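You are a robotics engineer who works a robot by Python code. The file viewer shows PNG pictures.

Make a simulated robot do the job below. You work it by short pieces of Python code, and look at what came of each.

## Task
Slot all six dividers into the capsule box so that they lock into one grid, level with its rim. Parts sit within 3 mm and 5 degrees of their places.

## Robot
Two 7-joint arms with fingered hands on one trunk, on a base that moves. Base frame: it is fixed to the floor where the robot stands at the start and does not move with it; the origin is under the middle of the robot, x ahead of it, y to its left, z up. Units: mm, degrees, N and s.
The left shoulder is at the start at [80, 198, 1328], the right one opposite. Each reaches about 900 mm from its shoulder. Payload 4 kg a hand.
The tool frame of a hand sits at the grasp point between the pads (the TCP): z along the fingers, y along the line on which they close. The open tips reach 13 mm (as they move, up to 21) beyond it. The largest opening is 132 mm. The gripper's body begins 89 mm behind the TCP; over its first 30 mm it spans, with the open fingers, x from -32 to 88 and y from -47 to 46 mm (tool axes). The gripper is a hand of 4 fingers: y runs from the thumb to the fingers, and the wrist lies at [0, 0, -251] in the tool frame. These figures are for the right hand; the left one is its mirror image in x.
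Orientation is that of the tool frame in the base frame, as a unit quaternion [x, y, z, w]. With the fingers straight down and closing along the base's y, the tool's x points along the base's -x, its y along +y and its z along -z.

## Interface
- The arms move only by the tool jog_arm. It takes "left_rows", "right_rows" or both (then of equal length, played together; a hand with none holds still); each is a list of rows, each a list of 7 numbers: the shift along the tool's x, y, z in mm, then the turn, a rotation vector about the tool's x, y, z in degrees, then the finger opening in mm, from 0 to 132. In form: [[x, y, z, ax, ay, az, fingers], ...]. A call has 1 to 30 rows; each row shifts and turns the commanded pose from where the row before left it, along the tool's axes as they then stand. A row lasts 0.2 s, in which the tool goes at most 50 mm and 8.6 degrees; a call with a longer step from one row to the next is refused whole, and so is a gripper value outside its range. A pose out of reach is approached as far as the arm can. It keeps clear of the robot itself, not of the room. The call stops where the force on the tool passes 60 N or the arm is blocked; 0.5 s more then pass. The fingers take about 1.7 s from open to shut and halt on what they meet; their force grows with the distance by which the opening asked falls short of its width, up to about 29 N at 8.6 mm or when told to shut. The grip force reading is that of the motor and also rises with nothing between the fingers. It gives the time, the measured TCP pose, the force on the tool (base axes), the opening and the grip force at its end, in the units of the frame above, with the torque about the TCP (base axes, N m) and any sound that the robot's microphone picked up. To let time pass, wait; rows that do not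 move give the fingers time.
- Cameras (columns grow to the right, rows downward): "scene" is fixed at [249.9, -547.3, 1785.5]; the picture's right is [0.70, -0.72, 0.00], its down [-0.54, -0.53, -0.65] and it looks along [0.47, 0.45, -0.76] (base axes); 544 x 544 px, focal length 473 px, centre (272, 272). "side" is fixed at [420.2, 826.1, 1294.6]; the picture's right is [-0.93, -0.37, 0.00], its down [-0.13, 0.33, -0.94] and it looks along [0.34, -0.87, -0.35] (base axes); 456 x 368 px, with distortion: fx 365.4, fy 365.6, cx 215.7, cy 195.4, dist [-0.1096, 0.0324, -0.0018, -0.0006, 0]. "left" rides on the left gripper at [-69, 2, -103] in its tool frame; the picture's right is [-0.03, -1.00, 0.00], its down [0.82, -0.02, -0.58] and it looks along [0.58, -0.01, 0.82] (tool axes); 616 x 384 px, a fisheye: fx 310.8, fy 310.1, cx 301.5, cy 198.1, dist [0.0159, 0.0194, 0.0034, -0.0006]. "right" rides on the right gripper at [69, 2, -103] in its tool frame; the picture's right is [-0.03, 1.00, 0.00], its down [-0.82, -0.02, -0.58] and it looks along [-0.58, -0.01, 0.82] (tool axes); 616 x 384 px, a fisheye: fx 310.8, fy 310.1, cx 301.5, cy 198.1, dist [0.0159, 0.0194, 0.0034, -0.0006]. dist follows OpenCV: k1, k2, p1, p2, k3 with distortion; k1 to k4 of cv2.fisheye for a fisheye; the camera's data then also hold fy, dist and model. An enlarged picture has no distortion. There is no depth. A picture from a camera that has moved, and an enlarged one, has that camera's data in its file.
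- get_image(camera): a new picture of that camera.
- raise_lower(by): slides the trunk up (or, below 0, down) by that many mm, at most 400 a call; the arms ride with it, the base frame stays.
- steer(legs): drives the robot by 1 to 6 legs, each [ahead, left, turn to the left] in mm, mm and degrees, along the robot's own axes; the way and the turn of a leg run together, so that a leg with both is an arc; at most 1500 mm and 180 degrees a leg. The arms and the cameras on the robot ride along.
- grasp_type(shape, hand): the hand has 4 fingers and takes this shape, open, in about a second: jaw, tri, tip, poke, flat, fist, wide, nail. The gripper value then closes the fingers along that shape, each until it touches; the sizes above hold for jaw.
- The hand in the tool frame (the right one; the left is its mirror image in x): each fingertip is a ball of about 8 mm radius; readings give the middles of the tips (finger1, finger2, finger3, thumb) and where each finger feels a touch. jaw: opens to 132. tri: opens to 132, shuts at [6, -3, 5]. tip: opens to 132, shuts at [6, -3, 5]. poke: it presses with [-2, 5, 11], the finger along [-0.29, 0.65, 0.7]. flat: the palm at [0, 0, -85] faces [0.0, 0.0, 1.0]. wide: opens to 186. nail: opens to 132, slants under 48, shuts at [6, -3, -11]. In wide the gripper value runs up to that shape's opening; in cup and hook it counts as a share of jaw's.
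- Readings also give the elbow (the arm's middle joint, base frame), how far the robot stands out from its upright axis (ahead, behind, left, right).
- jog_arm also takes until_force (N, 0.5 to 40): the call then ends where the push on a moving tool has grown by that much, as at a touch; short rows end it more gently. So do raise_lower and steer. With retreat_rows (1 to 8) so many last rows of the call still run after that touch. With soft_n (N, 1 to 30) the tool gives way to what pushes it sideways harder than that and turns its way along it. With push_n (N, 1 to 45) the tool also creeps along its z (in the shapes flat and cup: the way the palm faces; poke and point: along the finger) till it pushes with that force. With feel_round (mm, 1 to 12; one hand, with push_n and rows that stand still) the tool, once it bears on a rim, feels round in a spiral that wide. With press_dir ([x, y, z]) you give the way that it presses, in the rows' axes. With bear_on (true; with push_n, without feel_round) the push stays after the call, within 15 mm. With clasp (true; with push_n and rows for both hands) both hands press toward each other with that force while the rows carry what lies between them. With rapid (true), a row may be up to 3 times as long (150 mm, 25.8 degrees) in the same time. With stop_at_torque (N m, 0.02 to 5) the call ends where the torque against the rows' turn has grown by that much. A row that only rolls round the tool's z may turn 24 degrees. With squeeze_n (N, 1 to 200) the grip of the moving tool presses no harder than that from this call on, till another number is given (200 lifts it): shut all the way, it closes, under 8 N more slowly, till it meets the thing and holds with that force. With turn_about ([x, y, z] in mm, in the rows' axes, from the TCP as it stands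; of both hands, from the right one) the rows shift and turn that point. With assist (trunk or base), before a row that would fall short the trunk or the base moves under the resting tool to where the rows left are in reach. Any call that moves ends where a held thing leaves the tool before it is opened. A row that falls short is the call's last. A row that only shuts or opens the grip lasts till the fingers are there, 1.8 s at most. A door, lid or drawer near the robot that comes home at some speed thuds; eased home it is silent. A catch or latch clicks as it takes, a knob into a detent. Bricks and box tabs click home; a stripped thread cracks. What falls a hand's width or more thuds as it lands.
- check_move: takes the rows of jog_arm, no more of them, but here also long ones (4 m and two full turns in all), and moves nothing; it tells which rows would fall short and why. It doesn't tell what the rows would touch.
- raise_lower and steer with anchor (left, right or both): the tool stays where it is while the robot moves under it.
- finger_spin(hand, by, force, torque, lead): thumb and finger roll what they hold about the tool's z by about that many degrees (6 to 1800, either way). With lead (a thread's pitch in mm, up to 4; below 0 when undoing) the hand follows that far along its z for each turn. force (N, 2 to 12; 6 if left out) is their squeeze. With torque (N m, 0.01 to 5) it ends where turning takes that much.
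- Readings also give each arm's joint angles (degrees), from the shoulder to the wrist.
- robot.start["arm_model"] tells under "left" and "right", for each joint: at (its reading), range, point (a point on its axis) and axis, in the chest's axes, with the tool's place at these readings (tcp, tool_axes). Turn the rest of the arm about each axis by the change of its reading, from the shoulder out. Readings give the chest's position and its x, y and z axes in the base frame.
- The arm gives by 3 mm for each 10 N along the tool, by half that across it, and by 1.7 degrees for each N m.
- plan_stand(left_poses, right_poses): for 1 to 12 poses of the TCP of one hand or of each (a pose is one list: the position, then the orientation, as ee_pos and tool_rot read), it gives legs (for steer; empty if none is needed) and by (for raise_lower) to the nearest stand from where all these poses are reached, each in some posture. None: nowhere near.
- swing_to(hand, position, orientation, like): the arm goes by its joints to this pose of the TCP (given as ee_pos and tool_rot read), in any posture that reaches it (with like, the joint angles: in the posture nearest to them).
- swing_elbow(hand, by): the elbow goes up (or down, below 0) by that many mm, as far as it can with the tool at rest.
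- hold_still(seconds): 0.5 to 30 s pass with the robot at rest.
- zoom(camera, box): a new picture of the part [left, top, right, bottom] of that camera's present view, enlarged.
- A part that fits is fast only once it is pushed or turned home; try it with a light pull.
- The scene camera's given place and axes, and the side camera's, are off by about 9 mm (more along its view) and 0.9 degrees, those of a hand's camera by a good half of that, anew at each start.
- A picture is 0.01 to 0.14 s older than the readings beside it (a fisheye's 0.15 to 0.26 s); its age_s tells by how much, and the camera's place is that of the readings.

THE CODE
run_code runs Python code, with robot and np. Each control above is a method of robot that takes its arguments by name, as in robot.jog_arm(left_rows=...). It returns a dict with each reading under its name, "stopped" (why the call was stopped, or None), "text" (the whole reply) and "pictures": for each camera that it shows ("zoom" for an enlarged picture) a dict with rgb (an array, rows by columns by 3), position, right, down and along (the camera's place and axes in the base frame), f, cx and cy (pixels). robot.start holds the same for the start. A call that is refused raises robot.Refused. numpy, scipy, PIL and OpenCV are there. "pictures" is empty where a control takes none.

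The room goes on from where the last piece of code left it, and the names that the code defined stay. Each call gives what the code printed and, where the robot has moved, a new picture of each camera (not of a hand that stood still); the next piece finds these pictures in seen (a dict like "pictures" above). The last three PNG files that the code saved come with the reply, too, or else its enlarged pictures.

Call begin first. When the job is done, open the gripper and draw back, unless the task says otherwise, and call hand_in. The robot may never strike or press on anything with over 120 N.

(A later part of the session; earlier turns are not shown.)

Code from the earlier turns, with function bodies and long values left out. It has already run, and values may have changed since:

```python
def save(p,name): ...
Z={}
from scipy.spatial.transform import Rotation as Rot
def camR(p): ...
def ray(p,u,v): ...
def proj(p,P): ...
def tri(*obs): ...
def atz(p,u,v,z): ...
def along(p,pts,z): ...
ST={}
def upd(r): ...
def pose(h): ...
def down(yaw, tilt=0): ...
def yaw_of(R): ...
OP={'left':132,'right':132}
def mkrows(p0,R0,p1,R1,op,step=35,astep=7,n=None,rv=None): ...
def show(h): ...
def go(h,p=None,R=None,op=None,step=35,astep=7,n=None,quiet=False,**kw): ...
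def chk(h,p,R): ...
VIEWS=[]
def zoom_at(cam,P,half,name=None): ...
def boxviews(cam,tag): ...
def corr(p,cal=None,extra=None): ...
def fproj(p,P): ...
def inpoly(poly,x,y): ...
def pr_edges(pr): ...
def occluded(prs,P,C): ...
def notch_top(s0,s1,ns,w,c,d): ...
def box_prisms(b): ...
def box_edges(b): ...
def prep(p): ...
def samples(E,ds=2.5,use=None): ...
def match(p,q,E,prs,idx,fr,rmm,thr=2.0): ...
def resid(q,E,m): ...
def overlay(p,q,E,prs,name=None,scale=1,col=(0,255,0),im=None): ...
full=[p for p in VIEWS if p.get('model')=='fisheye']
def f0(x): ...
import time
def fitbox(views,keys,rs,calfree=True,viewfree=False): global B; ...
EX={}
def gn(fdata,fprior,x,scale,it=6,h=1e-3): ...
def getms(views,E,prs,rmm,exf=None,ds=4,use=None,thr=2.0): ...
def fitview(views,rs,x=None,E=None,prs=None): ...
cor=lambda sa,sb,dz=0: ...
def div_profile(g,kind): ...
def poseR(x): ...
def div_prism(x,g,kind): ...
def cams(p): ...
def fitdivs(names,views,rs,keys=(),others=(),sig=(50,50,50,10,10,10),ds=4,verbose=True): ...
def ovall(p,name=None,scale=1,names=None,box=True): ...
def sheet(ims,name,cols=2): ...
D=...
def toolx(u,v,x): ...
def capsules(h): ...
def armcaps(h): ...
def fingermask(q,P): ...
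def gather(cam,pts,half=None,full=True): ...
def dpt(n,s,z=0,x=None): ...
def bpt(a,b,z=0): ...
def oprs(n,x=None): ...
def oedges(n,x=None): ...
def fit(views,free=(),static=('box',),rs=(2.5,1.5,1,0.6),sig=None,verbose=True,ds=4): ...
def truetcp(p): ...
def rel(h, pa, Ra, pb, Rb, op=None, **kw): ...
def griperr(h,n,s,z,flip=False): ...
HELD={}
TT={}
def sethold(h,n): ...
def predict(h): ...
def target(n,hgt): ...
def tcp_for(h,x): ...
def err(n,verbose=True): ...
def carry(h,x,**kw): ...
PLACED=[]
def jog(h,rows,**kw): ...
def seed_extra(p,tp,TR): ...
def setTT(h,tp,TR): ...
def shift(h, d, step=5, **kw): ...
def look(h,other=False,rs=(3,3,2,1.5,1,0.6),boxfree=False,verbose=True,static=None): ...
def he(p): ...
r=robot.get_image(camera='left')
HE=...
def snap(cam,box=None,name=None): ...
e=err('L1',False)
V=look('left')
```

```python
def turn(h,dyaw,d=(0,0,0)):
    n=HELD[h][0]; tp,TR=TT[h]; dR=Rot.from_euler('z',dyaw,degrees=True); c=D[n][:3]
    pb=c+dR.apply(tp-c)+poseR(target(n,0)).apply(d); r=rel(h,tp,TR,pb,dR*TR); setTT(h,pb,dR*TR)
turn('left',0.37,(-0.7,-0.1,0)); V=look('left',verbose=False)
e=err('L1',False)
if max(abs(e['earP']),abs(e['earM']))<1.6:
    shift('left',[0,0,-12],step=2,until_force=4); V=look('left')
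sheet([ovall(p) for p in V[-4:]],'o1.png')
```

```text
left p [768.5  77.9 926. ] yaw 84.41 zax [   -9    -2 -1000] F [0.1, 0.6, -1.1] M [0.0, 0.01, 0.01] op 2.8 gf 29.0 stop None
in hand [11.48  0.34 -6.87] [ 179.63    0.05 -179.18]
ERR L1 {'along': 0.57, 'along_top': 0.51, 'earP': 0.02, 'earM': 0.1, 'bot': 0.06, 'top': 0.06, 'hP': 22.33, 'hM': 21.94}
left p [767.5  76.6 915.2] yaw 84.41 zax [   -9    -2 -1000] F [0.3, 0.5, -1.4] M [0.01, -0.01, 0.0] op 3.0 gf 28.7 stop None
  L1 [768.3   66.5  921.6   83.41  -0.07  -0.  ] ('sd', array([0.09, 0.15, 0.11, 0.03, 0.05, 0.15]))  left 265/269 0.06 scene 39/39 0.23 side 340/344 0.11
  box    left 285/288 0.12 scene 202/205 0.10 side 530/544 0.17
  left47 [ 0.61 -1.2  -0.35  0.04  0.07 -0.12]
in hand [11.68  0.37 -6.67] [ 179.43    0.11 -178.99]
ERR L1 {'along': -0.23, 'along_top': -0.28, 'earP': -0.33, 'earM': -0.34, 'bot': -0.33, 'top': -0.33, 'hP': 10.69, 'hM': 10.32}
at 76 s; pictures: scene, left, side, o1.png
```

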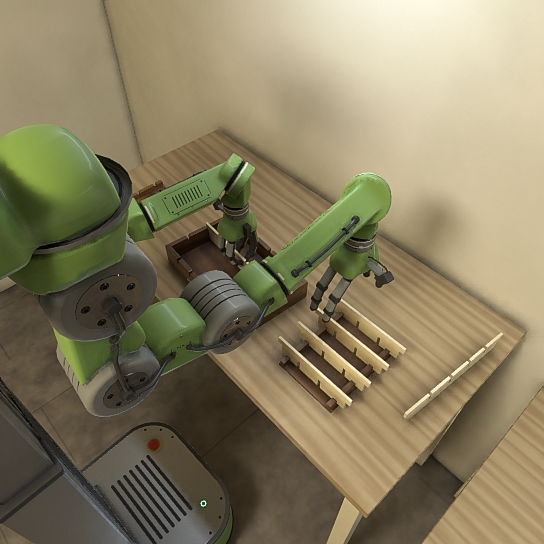

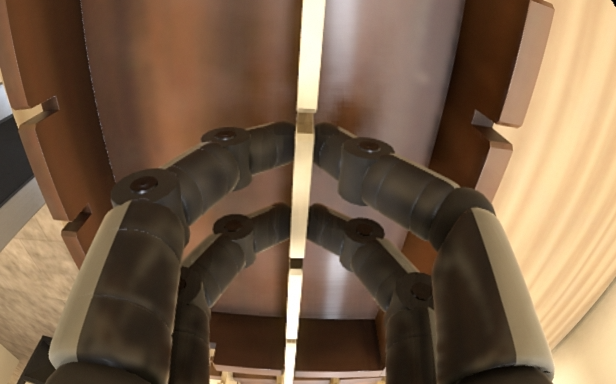

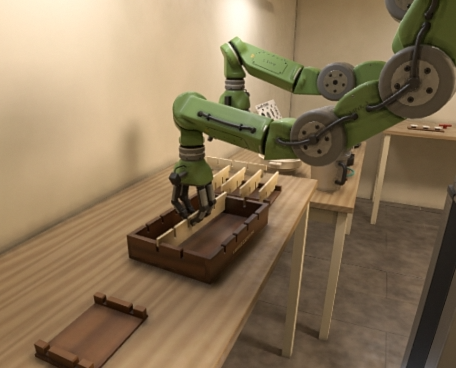

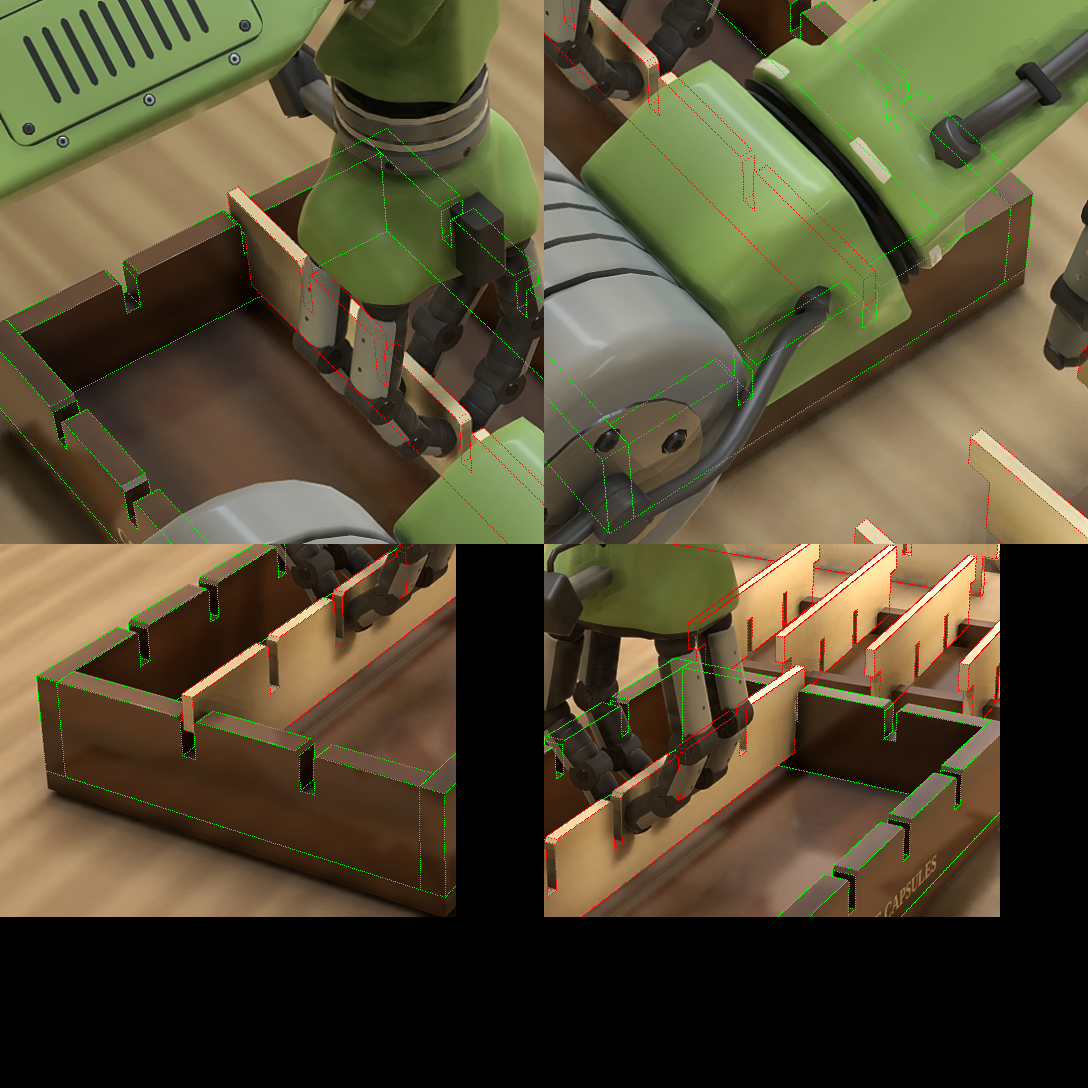

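```python
shift('left',[0,0,-14],step=1.5,until_force=5); V=look('left')
sheet([ovall(p) for p in V[-4:]],'o1.png')
```

```text
STOPPED stopped in row 10 (left hand): the force on the tool changed by as much as was asked; the commanded pose now lies on the row's line, as far along as t
left p [770.1  78.9 902.8] yaw 84.41 zax [  -10    -1 -1000] F [-0.7, 0.5, -1.1] M [-0.01, 0.02, 0.05] op 3.0 gf 29.0 stop stopped in row 10 (left hand): the force on the tool changed by as much as was asked; the commanded pose now lies on the row's line, as far along as the tool got
  L1 [768.63  67.38 910.96  83.37   0.01   0.16] ('sd', array([0.09, 0.15, 0.11, 0.03, 0.05, 0.14]))  left 258/264 0.06 scene 37/37 0.19 side 337/339 0.09
  box    left 192/195 0.10 scene 197/202 0.10 side 567/577 0.19
  left50 [ 1.44 -0.31 -1.3  -0.1  -0.16 -0.14]
in hand [11.39  0.45 -7.07] [ 179.46    0.11 -178.91]
ERR L1 {'along': 0.63, 'along_top': 0.64, 'earP': -0.65, 'earM': -0.39, 'bot': -0.43, 'top': -0.56, 'hP': -0.14, 'hM': -0.11}
at 79 s; pictures: scene, left, side, o1.png
```

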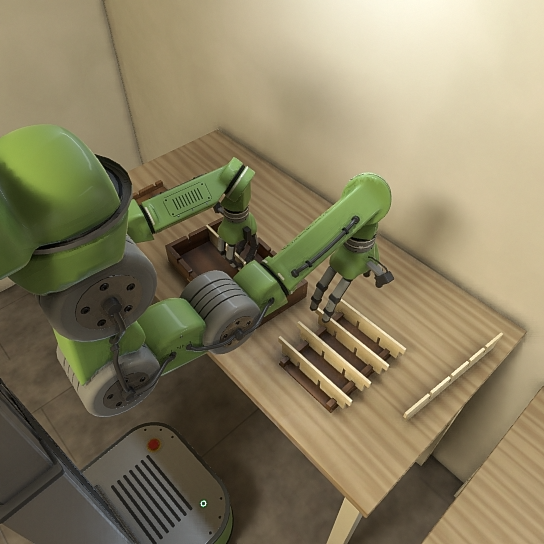

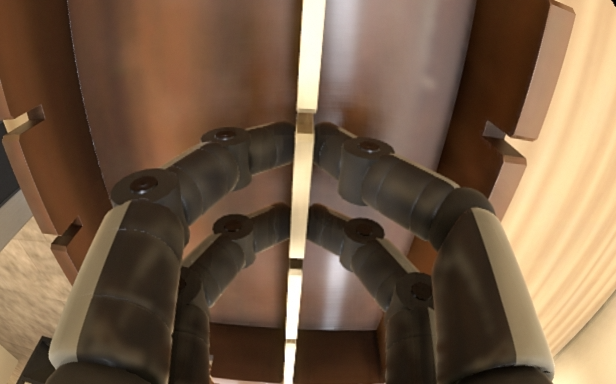

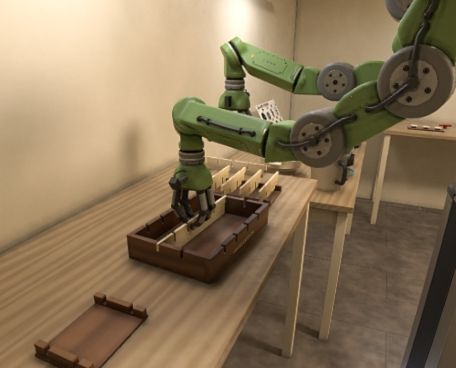

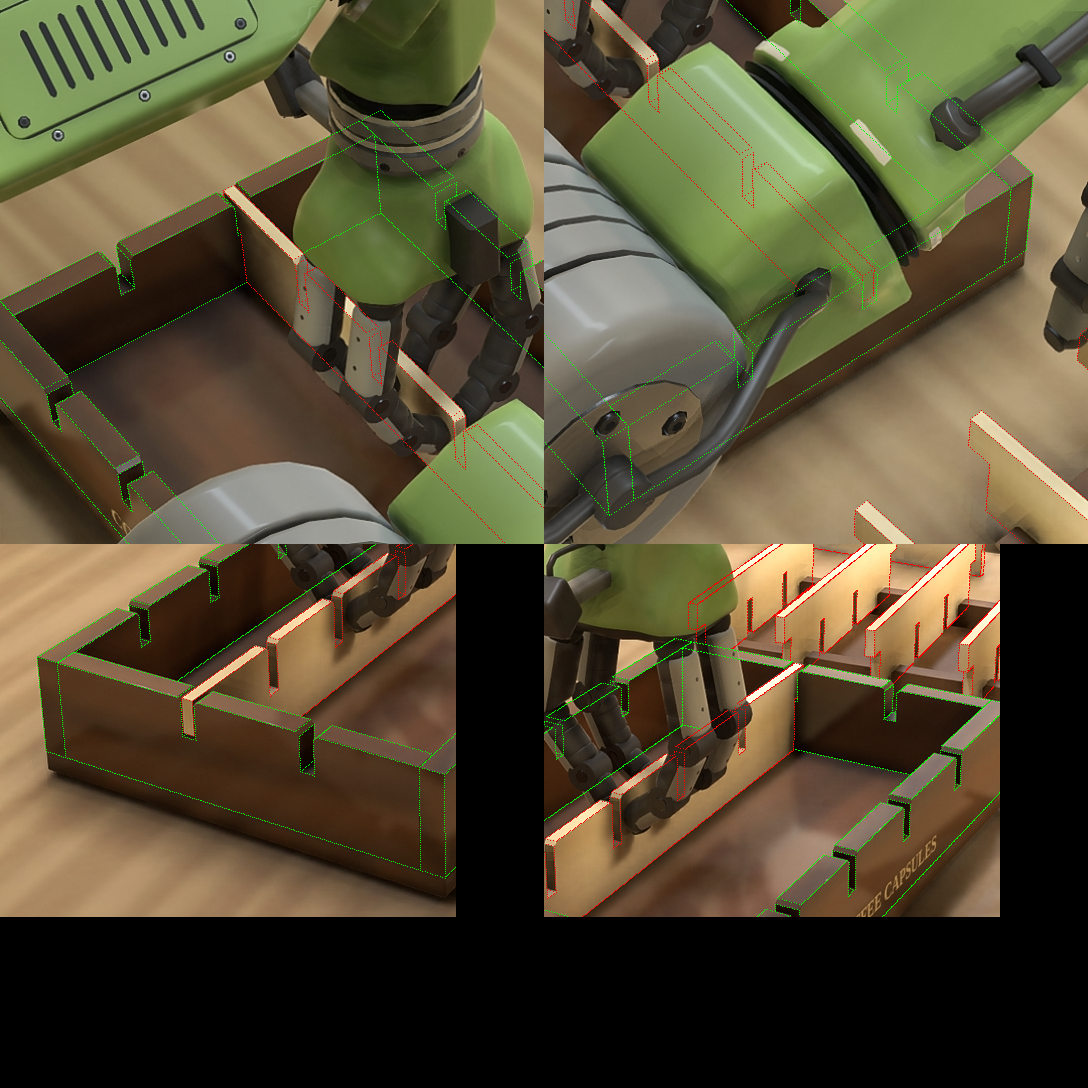

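```python
shift('left',[-0.5,0.4,0])
def release(h,op=30,up=80):
    OP[h]=op; jog(h,[[0,0,0,0,0,0,12]]); jog(h,[[0,0,0,0,0,0,op]]); show(h)
    jog(h,[[0,0,-10,0,0,0,op]]*3,until_force=6); jog(h,[[0,0,-(up-30)/2,0,0,0,op]]*2); show(h)
    n=HELD.pop(h)[0]; PLACED.append(n)
release('left',up=110)
go('left',[790,380,1030],down(83))
V=gather('scene',[bpt(0,110),bpt(0,-110)])+gather('side',[bpt(0,110),bpt(0,-110)])
fit(V,free=('L1','box'),static=()); err('L1')
Pg=dpt('L2',11,-7); Rg=down(D['L2'][3]); 
print(robot.plan_stand(right_poses=[[*Pg,*Rg.as_quat()],[*(Pg+[0,0,110]),*Rg.as_quat()],[708,85,905,*down(83.4).as_quat()],[708,85,1000,*down(83.4).as_quat()]])['text'])
```

```text
left p [770.1  78.6 902.7] yaw 84.57 zax [   -8     0 -1000] F [-2.2, 1.4, 1.2] M [0.01, 0.01, 0.0] op 3.0 gf 28.7 stop None
left p [770.6  76.6 902.4] yaw 84.41 zax [   -9    -2 -1000] F [0.2, 1.0, -0.7] M [0.02, -0.02, 0.0] op 30.6 gf 0.0 stop None
left p [ 768.    73.9 1010.5] yaw 84.41 zax [   -6    -3 -1000] F [0.3, 0.2, 0.2] M [0.03, 0.01, 0.03] op 30.7 gf 0.1 stop None
left p [ 793.9  384.  1031.2] yaw 82.71 zax [   -5    -4 -1000] F [-0.4, 0.3, -0.8] M [-0.03, 0.0, 0.03] op 30.7 gf 0.0 stop None
  L1 [768.64  66.99 910.84  83.41   0.02   0.13] ('sd', array([0.07, 0.12, 0.08, 0.04, 0.05, 0.12]))  scene 143/143 0.15 side 544/550 0.12
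  box [746.3   69.26  -6.58] ('sd', array([0.04, 0.06, 0.02]))  scene 320/324 0.11 side 704/725 0.14
ERR L1 {'along': 0.29, 'along_top': 0.3, 'earP': -0.56, 'earM': -0.46, 'bot': -0.44, 'top': -0.55, 'hP': -0.3, 'hM': -0.2}
legs: [[150.0, -75.0, 0.0]]
by: -100.0
at 86 s; pictures: scene, left, side, 422_zoom.png, 424_zoom.png, 425_zoom.png
```

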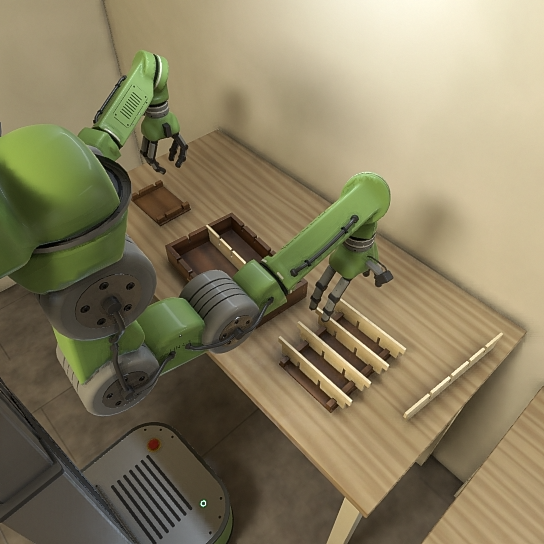

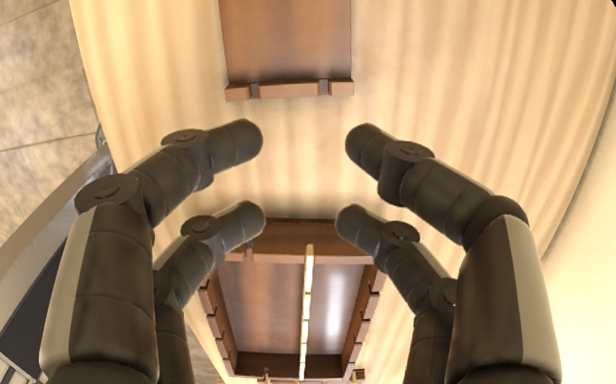

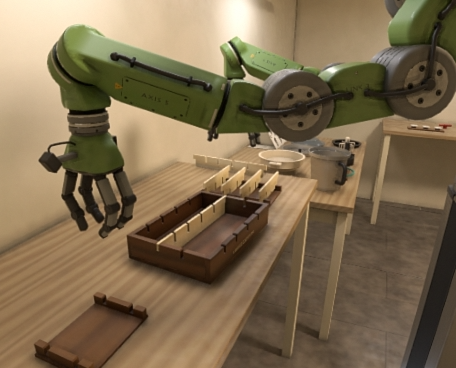

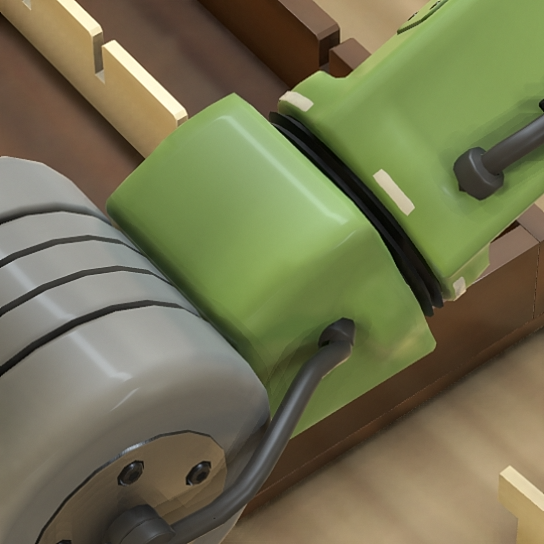

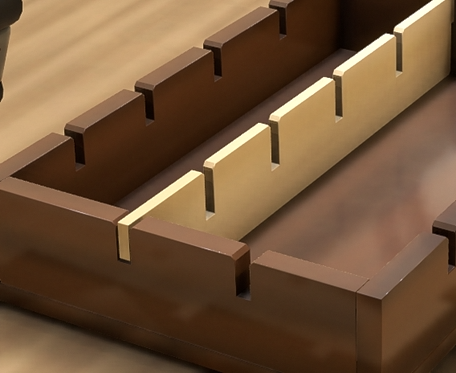

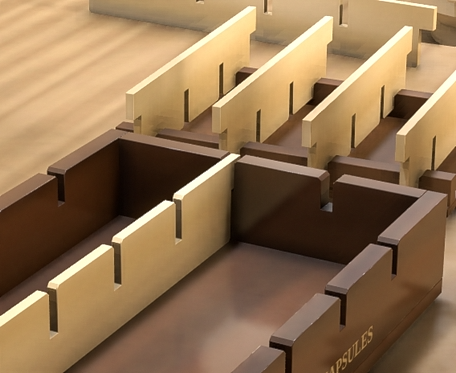

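```python
r=upd(robot.steer(legs=[[70,-60,0]])); print(ST['robot x, y, heading'],ST['stopped']); show('left'); show('right')
chk('right',dpt('L2',11,-7),down(D['L2'][3]))
go('right',dpt('L2',11,110),down(D['L2'][3]),op=36)
go('right',dpt('L2',11,28),down(D['L2'][3]),step=25)
print(ST['right_joint angles'],ST['right_fingertips'])
V=gather('right',[dpt('L2',s) for s in(-20,42,98,160)])
fit(V,static=('L2',),rs=(4,3,2,1.5,1,0.6))
tp,TR,Pg,Rg=griperr('right','L2',11,28)
sheet([ovall(p) for p in V[:4]],'o1.png')
```

```text
[324.3, -57.9, 0.2] None
left p [ 869.4  319.1 1031.9] yaw 82.71 zax [   -5     3 -1000] F [-0.4, 0.0, 0.9] M [0.0, -0.01, -0.03] op 30.7 gf 0.1 stop None
right p [ 855.5 -311.7 1038.5] yaw 81.97 zax [   -4    -1 -1000] F [-0.3, 0.0, -0.6] M [0.04, 0.0, 0.0] op 131.9 gf 0.0 stop None
every row is in reach
right fingertips at the last pose, as now bent (base frame): [[885.0, -411.0, 889.0], [921.0, -416.0, 890.0], [901.0, -563.0, 890.0], [865.0, -558.0, 889.0]]
right p [ 892.6 -486.3 1011.3] yaw -7.80 zax [    8     1 -1000] F [-0.7, -0.6, -0.3] M [-0.01, -0.03, 0.01] op 36.3 gf 0.1 stop None
right p [ 896.5 -489.3  925.2] yaw -7.57 zax [   -6    -2 -1000] F [0.3, 0.4, -0.3] M [0.03, 0.05, 0.01] op 36.3 gf 0.1 stop None
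[25.3, 29.6, 22.3, 41.2, 142.2, 113.9, 34.9] [[18.4, 25.1, 5.6], [-17.6, 26.2, 4.6], [-18.0, -26.3, 5.0], [17.8, -25.8, 4.3]]
  L2    right 175/344 0.15
  right55 [-2.09  0.05  0.16 -0.   -0.17 -0.21]
grip err (tool mm) [ 1.08  2.94 -1.98] deg [-0.56 -0.29  0.11]
at 92 s; pictures: scene, right, left, side, o1.png
```

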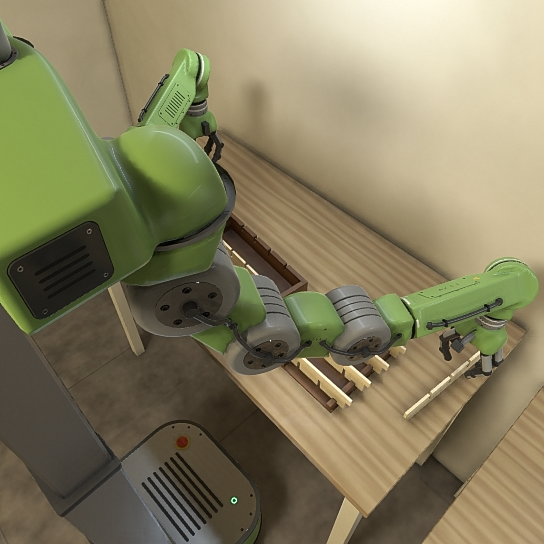

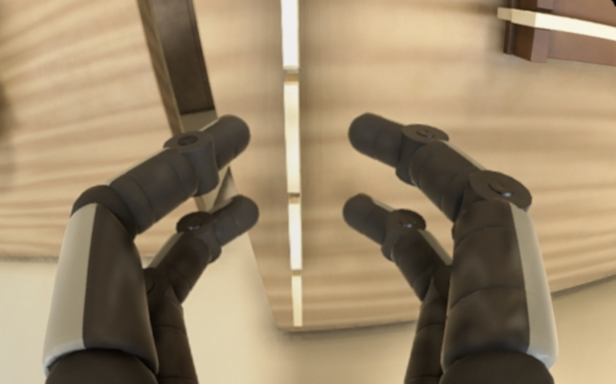

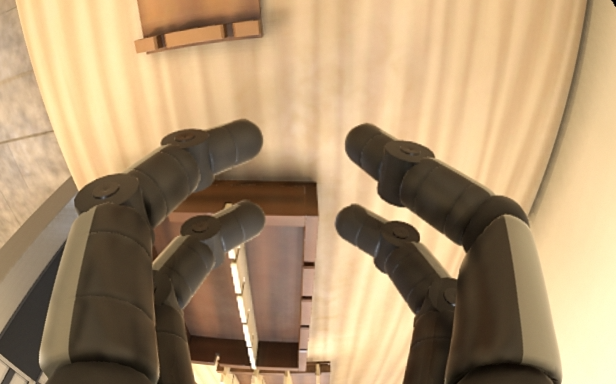

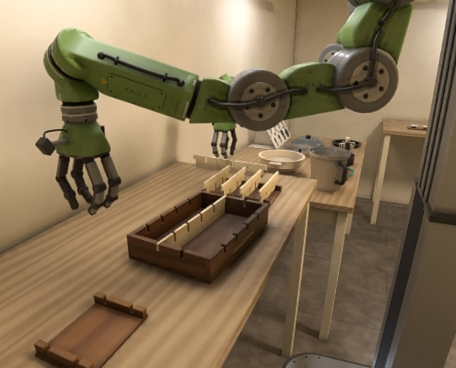

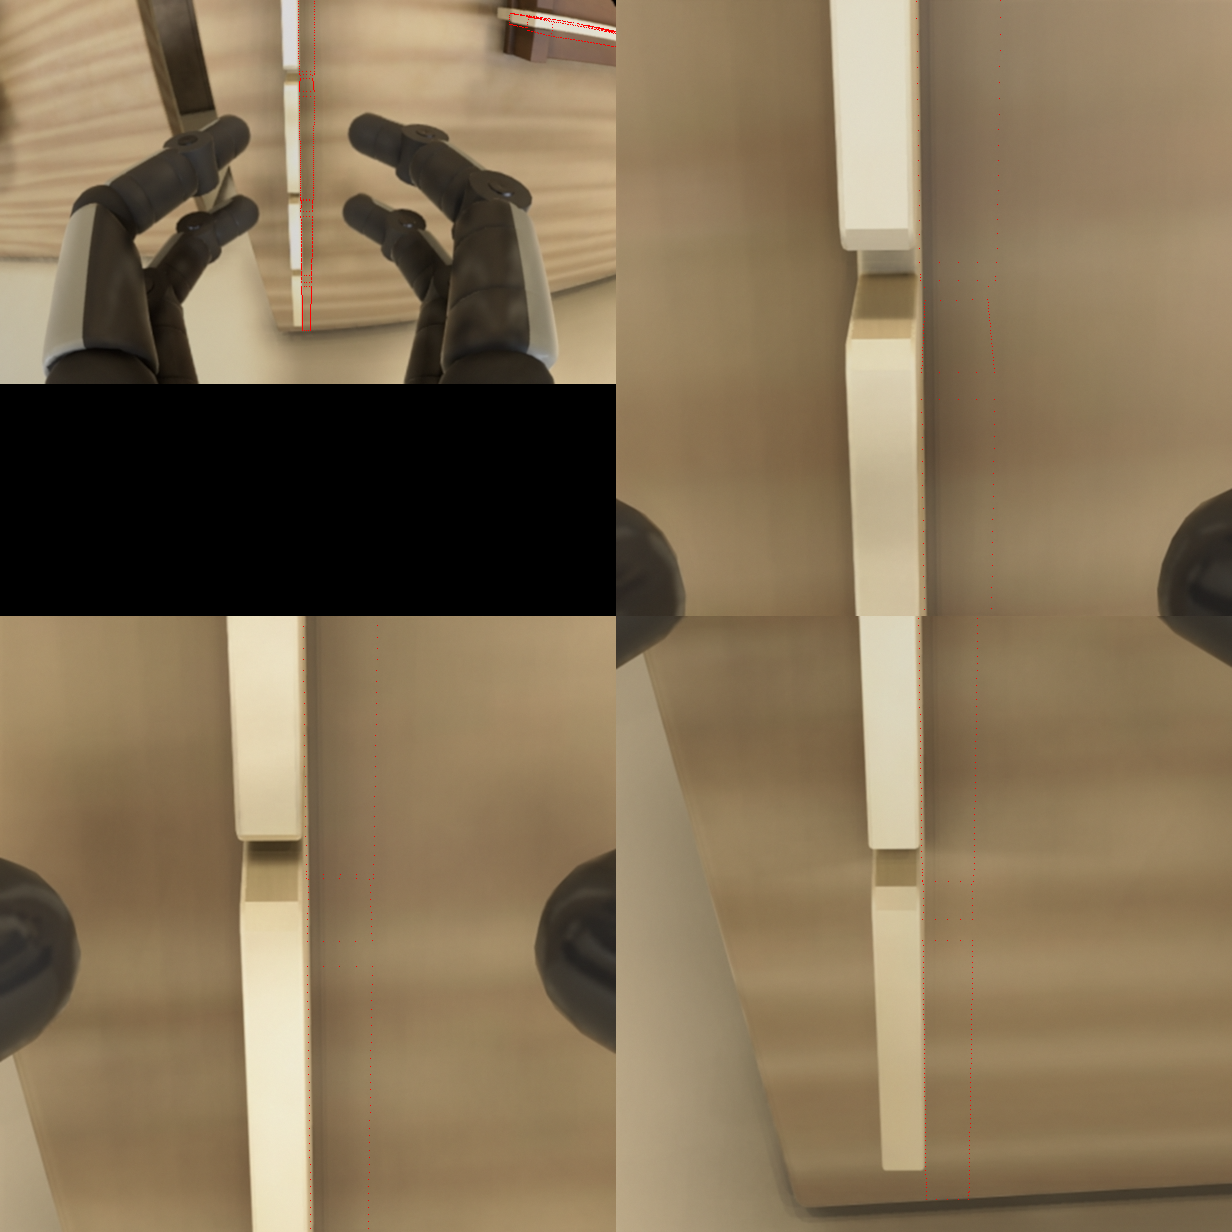

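```python
lib7=r'''
OFF={'left':np.zeros(3),'right':np.zeros(3)}
def relocate(V,static,rng=(6,6),stp=3,verbose=True):
    p=V[0]; h=p['cam']; V=[v for v in V if v['tag']==p['tag']]
    prs=sum([oprs(n) for n in ['box']+list(D)],[]); E=np.concatenate([oedges(n) for n in static]); res=[]
    sg=np.array([4,4,4,.4,.6,.9])
    def run(x,rs,ds):
        for rmm in rs:
            ms=getms(V,E,prs,rmm,lambda p:x,ds)
            x,r,J=gn(lambda x:np.concatenate([resid(corr(p,extra=x),E,m) for p,m in ms]),lambda x:x/sg*0.6,x,max(0.2,rmm/3),it=3)
        w=np.concatenate([m['w'] for p,m in ms]); return x,float((w**2*np.exp(-(r/w/0.25)**2)).sum())
    for dx in np.arange(-rng[0],rng[0]+.1,stp):
        for dy in np.arange(-rng[1],rng[1]+.1,stp):
            seed_extra(p,p['tcp']+OFF[h]+p['R'].apply([dx,dy,0]),p['R'])
            try: x,s=run(EX[p['tag']],(3,2,1),6); res.append((s,x))
            except Exception as e: pass
    res.sort(key=lambda t:-t[0]); res=[run(x,(1.5,1,0.6),4)[::-1] for s,x in res[:4]]; res.sort(key=lambda t:-t[0])
    EX[p['tag']]=res[0][1]; tp,TR=truetcp(p); OFF[h]=tp-p['tcp']
    if verbose: print('  relocate',[round(s) for s,x in res],'off',OFF[h],'extra',res[0][1])
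'''
open('lib7.py','w').write(lib7); exec(lib7)
t0=time.time(); relocate(V,('L2','S4')); print(time.time()-t0)
tp,TR,Pg,Rg=griperr('right','L2',11,28)
sheet([ovall(p) for p in V[:4]],'o1.png')
```

```text
relocate [400, 400, 397, 397] off [ 2.76  2.94 -1.01] extra [2.63 1.76 2.13 0.23 0.35 0.15]
8.325761318206787
grip err (tool mm) [ 3.38 -2.76 -2.85] deg [ 0.07 -0.51  0.11]
at 92 s; pictures: o1.png
```

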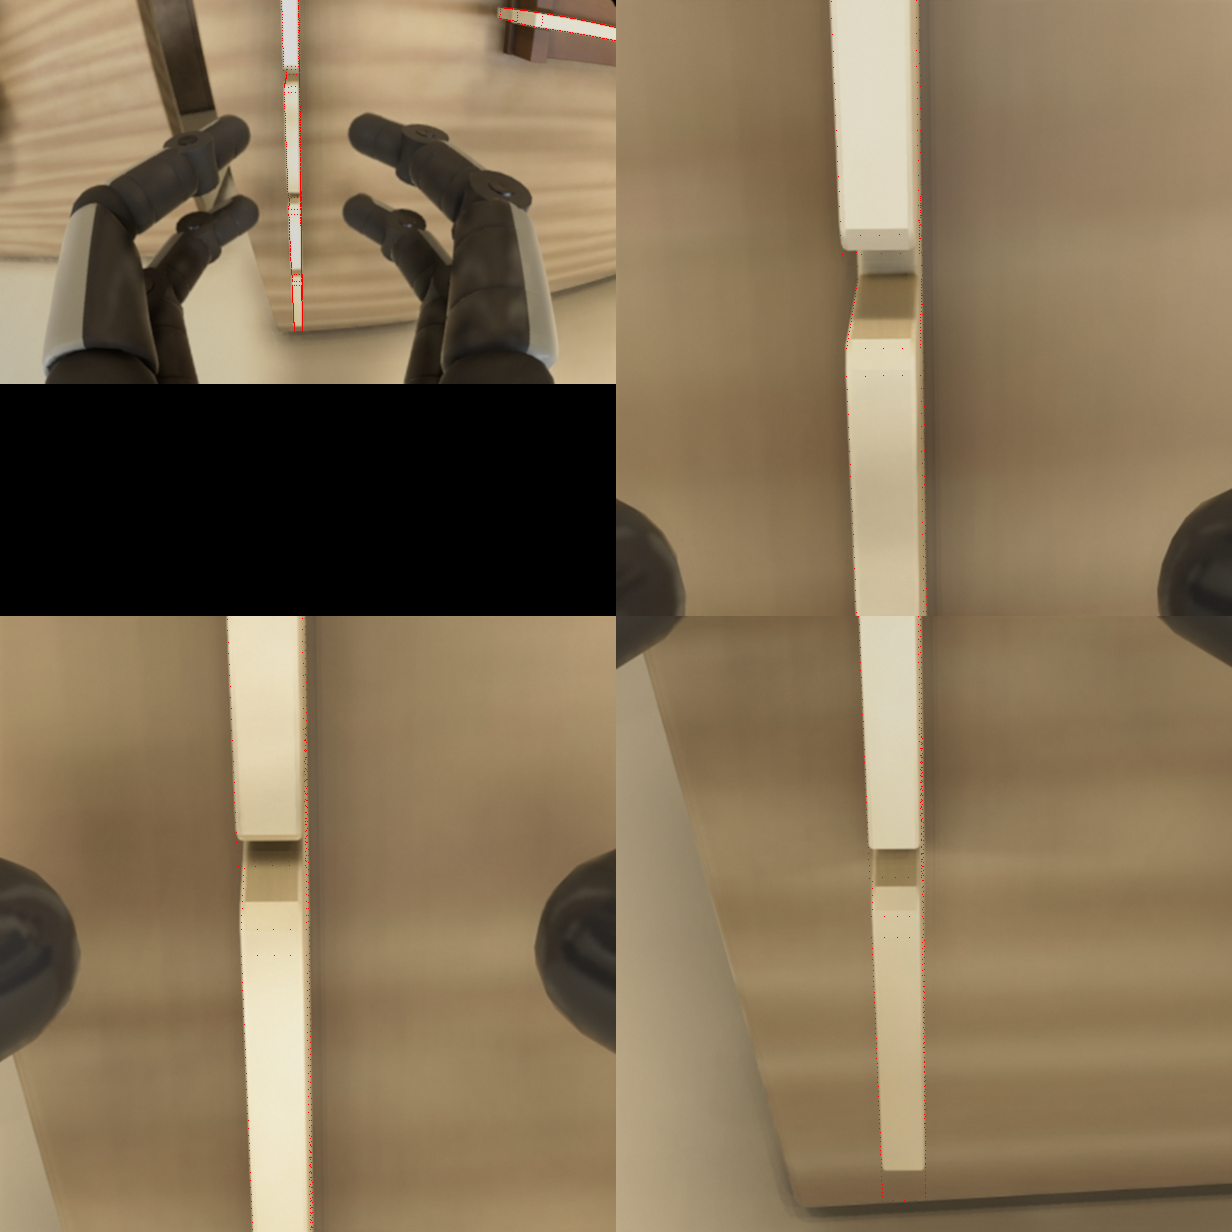

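```python
lib8=r'''
def samples(E,ds=2.5,use=None):
    idx=[];fr=[]
    for i,(a,b) in enumerate(E):
        if use is not None and not use[i]: continue
        L=np.linalg.norm(b-a)
        if L<3.5: continue
        n=max(8,int((L-2)/(ds if L>25 else ds/2)))
        idx+= [i]*n; fr+=list(np.linspace(1.2/L,1-1.2/L,n))
    return np.array(idx),np.array(fr)
def relocate(V,static,seeds=None,verbose=True):
    p=V[0]; h=p['cam']; V=[v for v in V if v['tag']==p['tag']]
    prs=sum([oprs(n) for n in ['box']+list(D)],[]); E=np.concatenate([oedges(n) for n in static])
    sg=np.array([4,4,4,.4,.6,.9])
    def run(x,rs,ds):
        for rmm in rs:
            ms=getms(V,E,prs,rmm,lambda p:x,ds)
            x,r,J=gn(lambda x:np.concatenate([resid(corr(p,extra=x),E,m) for p,m in ms]),lambda x:x/sg*0.6,x,max(0.2,rmm/3),it=3)
        w=np.concatenate([m['w'] for p,m in ms]); return float((w**2*np.exp(-(r/w/0.25)**2)).sum()),x
    def trial(base,seeds):
        res=[]
        for d in seeds:
            seed_extra(p,base+p['R'].apply(d),p['R'])
            try: res.append(run(EX[p['tag']],(2.5,1.5,0.8),7))
            except Exception as e: pass
        res.sort(key=lambda t:-t[0]); return res
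    res=trial(p['tcp']+OFF[h],[(0,y,0) for y in(-6,-3,0,3,6)]); EX[p['tag']]=res[0][1]
    res=trial(truetcp(p)[0],[(x,0,z) for x in(-4,-2,0,2,4) for z in(-5,-2.5,0,2.5,5)])
    res=[run(x,(1,0.6),4) for s,x in res[:3]]; res.sort(key=lambda t:-t[0])
    EX[p['tag']]=res[0][1]; tp,TR=truetcp(p); OFF[h]=tp-p['tcp']
    if verbose: print('  relocate',[round(s) for s,x in res],'off',OFF[h],'extra',res[0][1])
'''
open('lib8.py','w').write(lib8); exec(lib8)
t0=time.time(); relocate(V,('L2',)); print(time.time()-t0)
tp,TR,Pg,Rg=griperr('right','L2',11,28)
sheet([ovall(p) for p in V[:4]],'o1.png')
```

```text
relocate [455, 455, 444] off [2.31 3.25 3.36] extra [ 3.16  3.51 -1.75  0.06  0.19  0.06]
10.146974086761475
grip err (tool mm) [ 2.85 -3.01  1.51] deg [-0.11 -0.35  0.1 ]
at 92 s; pictures: o1.png
```

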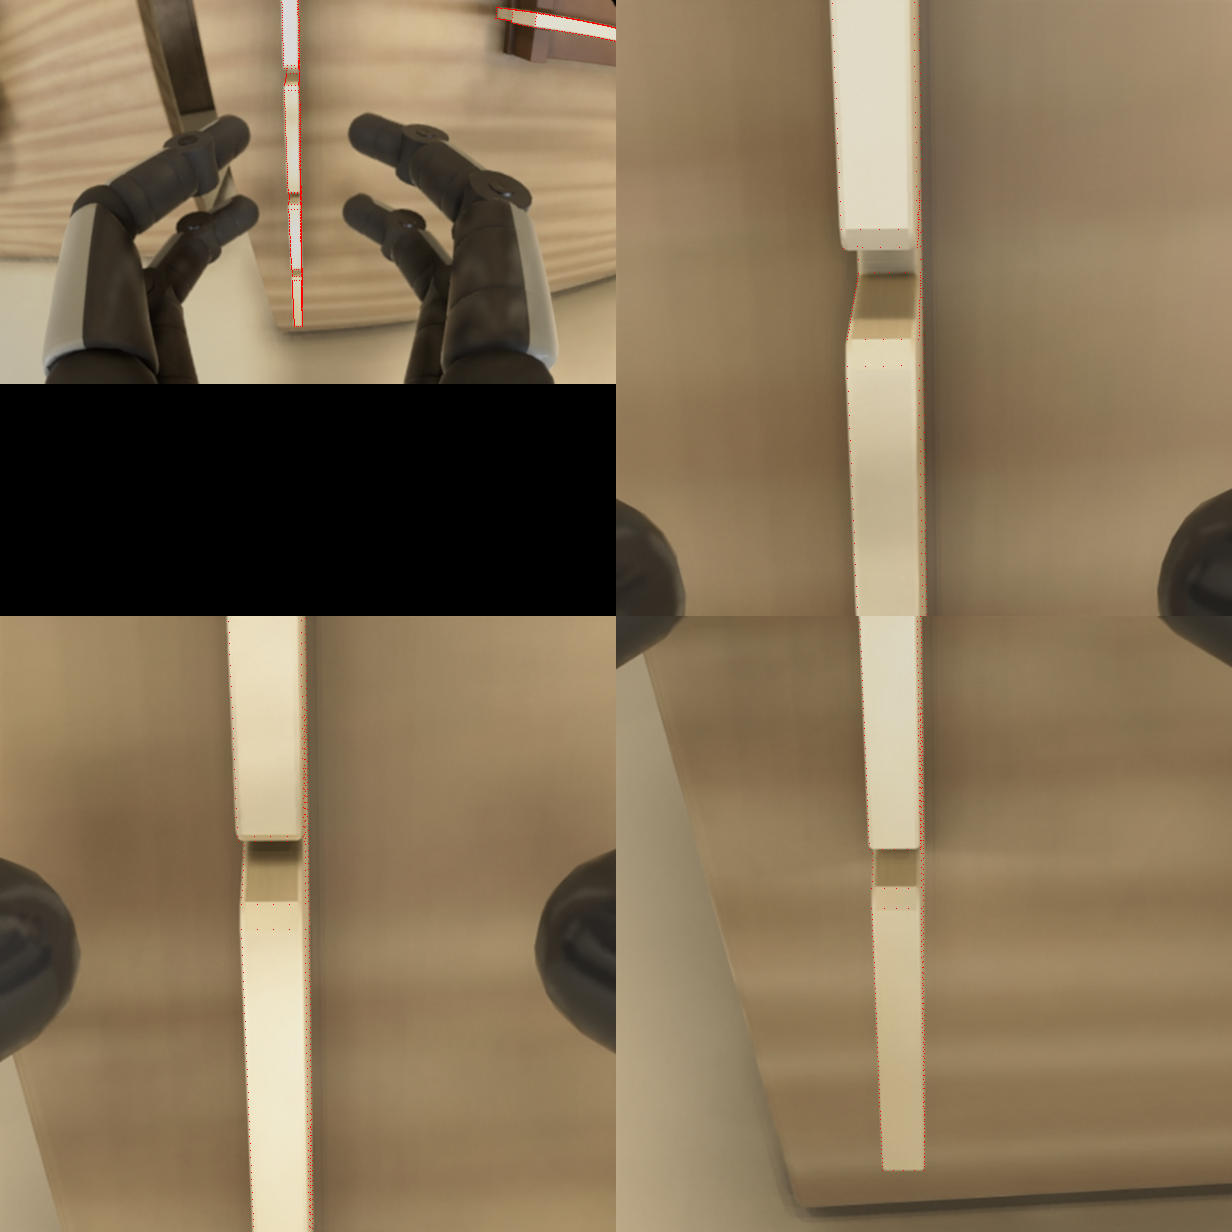

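```python
def handview(h,n,ss,static=None):
    V=gather(h,[dpt(n,s) for s in ss]); relocate(V,static or (n,)); return V
tp,TR,Pg,Rg=griperr('right','L2',11,-7)
rel('right',tp,TR,Pg,Rg,step=10,until_force=4)
for i in range(3):
    V=handview('right','L2',(-20,42,98,160))
    tp,TR,Pg,Rg=griperr('right','L2',11,-7); d=TR.inv().apply(Pg-tp)
    if abs(d[1])<0.7 and abs(d[0])<2 and abs(d[2])<1.5: break
    rel('right',tp,TR,Pg,TR)
sheet([ovall(p) for p in V[:4]],'o1.png')
```

```text
grip err (tool mm) [ 2.64 -2.94 36.51] deg [-0.11 -0.35  0.1 ]
right p [ 893.2 -492.4  891.4] yaw -7.80 zax [    2     0 -1000] F [0.1, 0.1, -0.3] M [0.0, 0.03, -0.01] op 36.3 gf 0.1 stop None
  relocate [397, 396, 395] off [ 1.49 -2.3   6.27] extra [-0.55  4.68 -4.06 -0.21 -0.71 -0.55]
grip err (tool mm) [0.38 5.64 6.68] deg [-0.82  0.31  0.05]
right p [ 895.1 -486.4  883.8] yaw -7.80 zax [    2     0 -1000] F [-0.4, -1.0, 1.6] M [0.0, 0.0, -0.02] op 36.3 gf 0.1 stop None
  relocate [415, 414, 339] off [1.89 2.36 1.62] extra [ 2.55  2.13 -0.46 -0.01  0.04 -0.03]
grip err (tool mm) [ 0.52 -5.43 -6.73] deg [0.05 0.09 0.05]
right p [ 892.7 -489.8  890.4] yaw -7.80 zax [    2     0 -1000] F [0.6, -0.2, -0.4] M [0.06, 0.0, 0.01] op 36.3 gf 0.1 stop None
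  relocate [409, 409, 408] off [ 2.37  6.98 -3.08] extra [ 7.2  -0.79  3.25 -0.    0.02  0.01]
grip err (tool mm) [-0.83 -3.37 -3.76] deg [0.18 0.06 0.1 ]
right p [ 892.1 -495.   893.6] yaw -7.57 zax [    2     2 -1000] F [-0.2, -0.3, 0.0] M [0.0, 0.01, 0.03] op 36.3 gf 0.0 stop None
at 97 s; pictures: scene, right, side, o1.png
```

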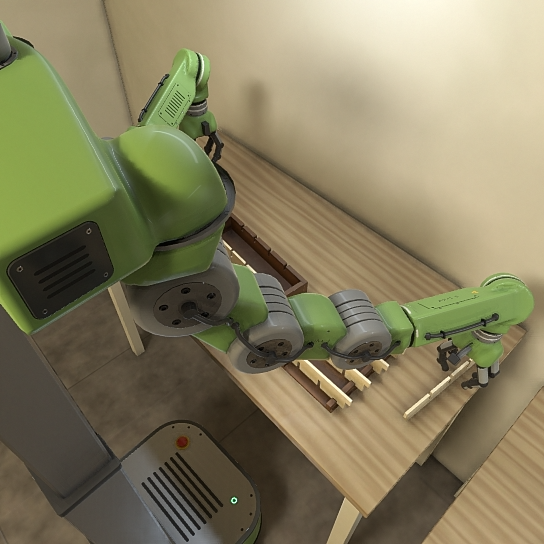

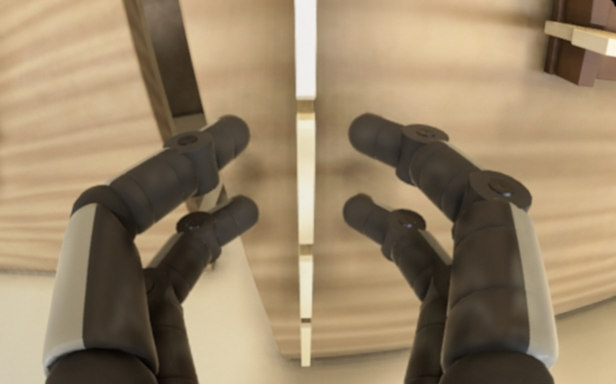

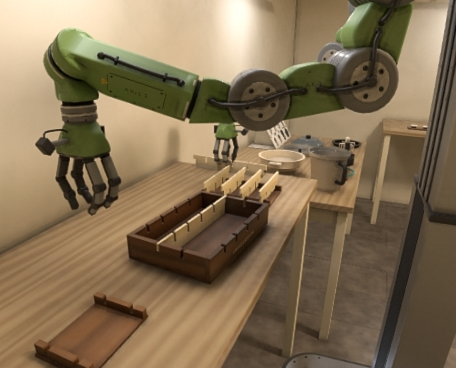

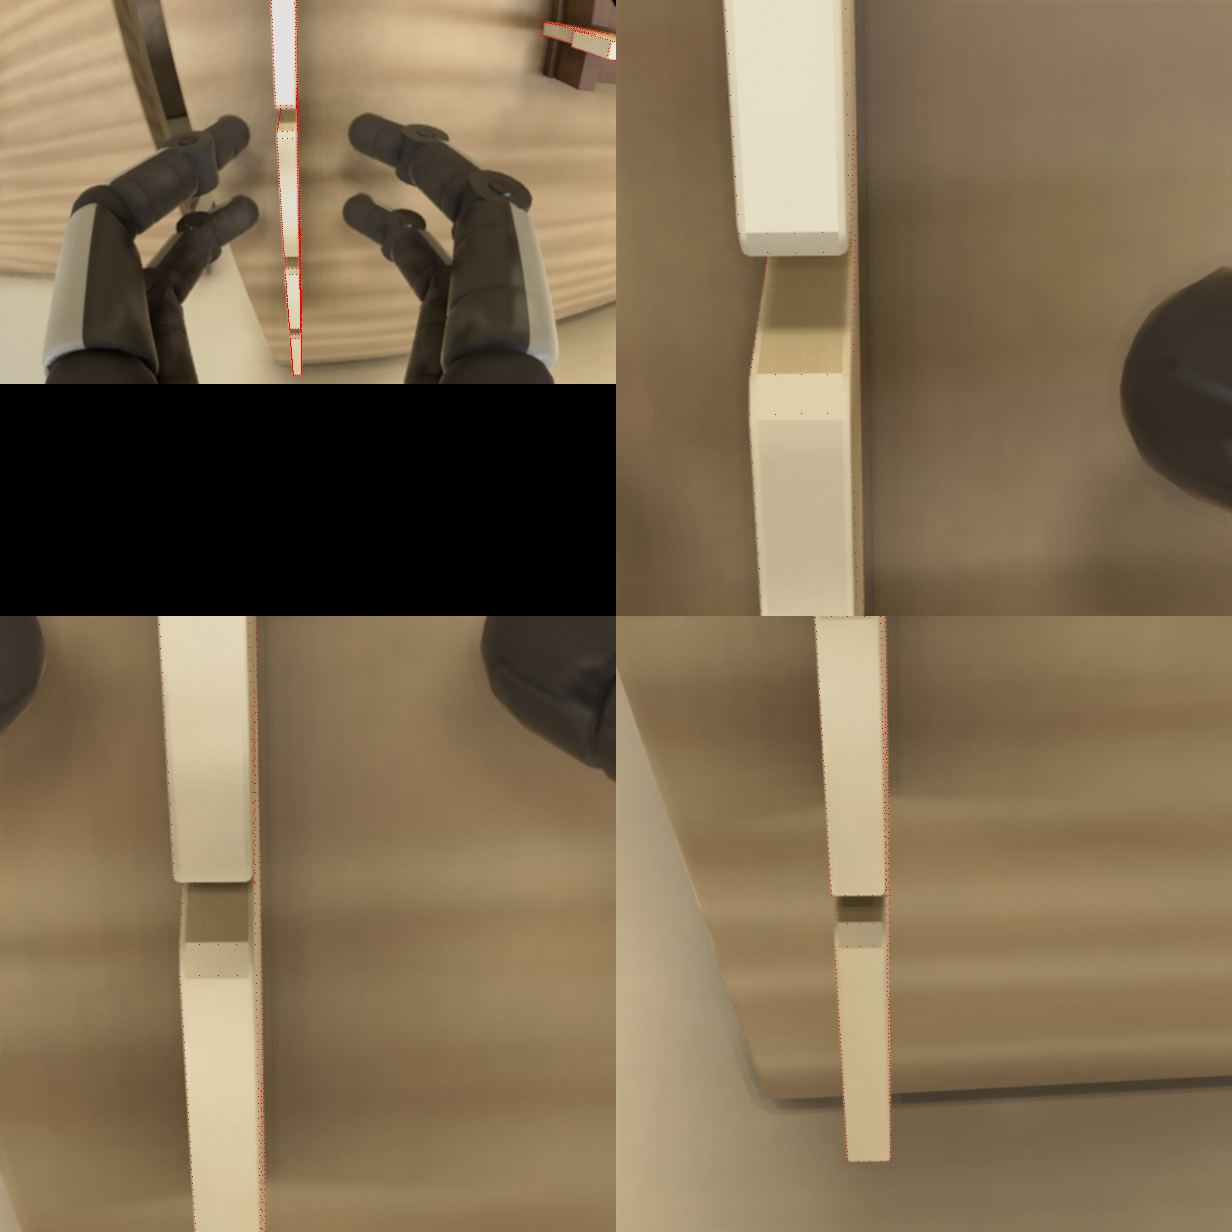

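```python
_gather=gather
TLAST=[-1]
def settle():
    if ST['t']!=TLAST[0]:
        upd(robot.hold_still(seconds=0.6)); TLAST[0]=ST['t']
def gather(cam,pts,half=None,full=True):
    settle(); return _gather(cam,pts,half,full)
OFF['right']=np.array([2.,2.4,1.6])
for i in range(3):
    V=handview('right','L2',(-20,42,98,160))
    tp,TR,Pg,Rg=griperr('right','L2',11,-7); d=TR.inv().apply(Pg-tp)
    if abs(d[1])<0.7 and abs(d[0])<2 and abs(d[2])<1.5: break
    rel('right',tp,TR,Pg,TR)
sheet([ovall(p) for p in V[:4]],'o1.png')
```

```text
relocate [553, 553, 553] off [1.45 3.52 1.87] extra [ 3.55  1.72 -1.02 -0.04  0.08 -0.02]
grip err (tool mm) [-0.53  3.86  4.  ] deg [0.17 0.08 0.06]
right p [ 893.8 -492.2  889. ] yaw -7.80 zax [    0     4 -1000] F [0.7, 0.8, 0.0] M [-0.03, -0.02, 0.01] op 36.3 gf 0.1 stop None
  relocate [384, 378, 377] off [ 2.2  -2.52  7.63] extra [-0.21  5.67 -4.74 -0.41 -0.93 -0.83]
grip err (tool mm) [1.67 6.2  5.98] deg [-1.14  0.49  0.05]
right p [ 892.5 -485.2  883.6] yaw -7.80 zax [    0     4 -1000] F [0.1, -0.3, 0.2] M [0.01, 0.02, -0.02] op 36.3 gf 0.0 stop None
  relocate [288, 288, 278] off [2.66 2.33 0.84] extra [ 1.86  2.41  0.64  0.04  0.43 -0.07]
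grip err (tool mm) [-2.11 -5.77 -6.54] deg [0.33 0.12 0.39]
right p [ 893.3 -490.6  890.6] yaw -7.80 zax [    0     4 -1000] F [-0.1, -0.1, 0.5] M [-0.02, -0.01, 0.02] op 36.3 gf 0.1 stop None
at 100 s; pictures: scene, right, side, o1.png
```

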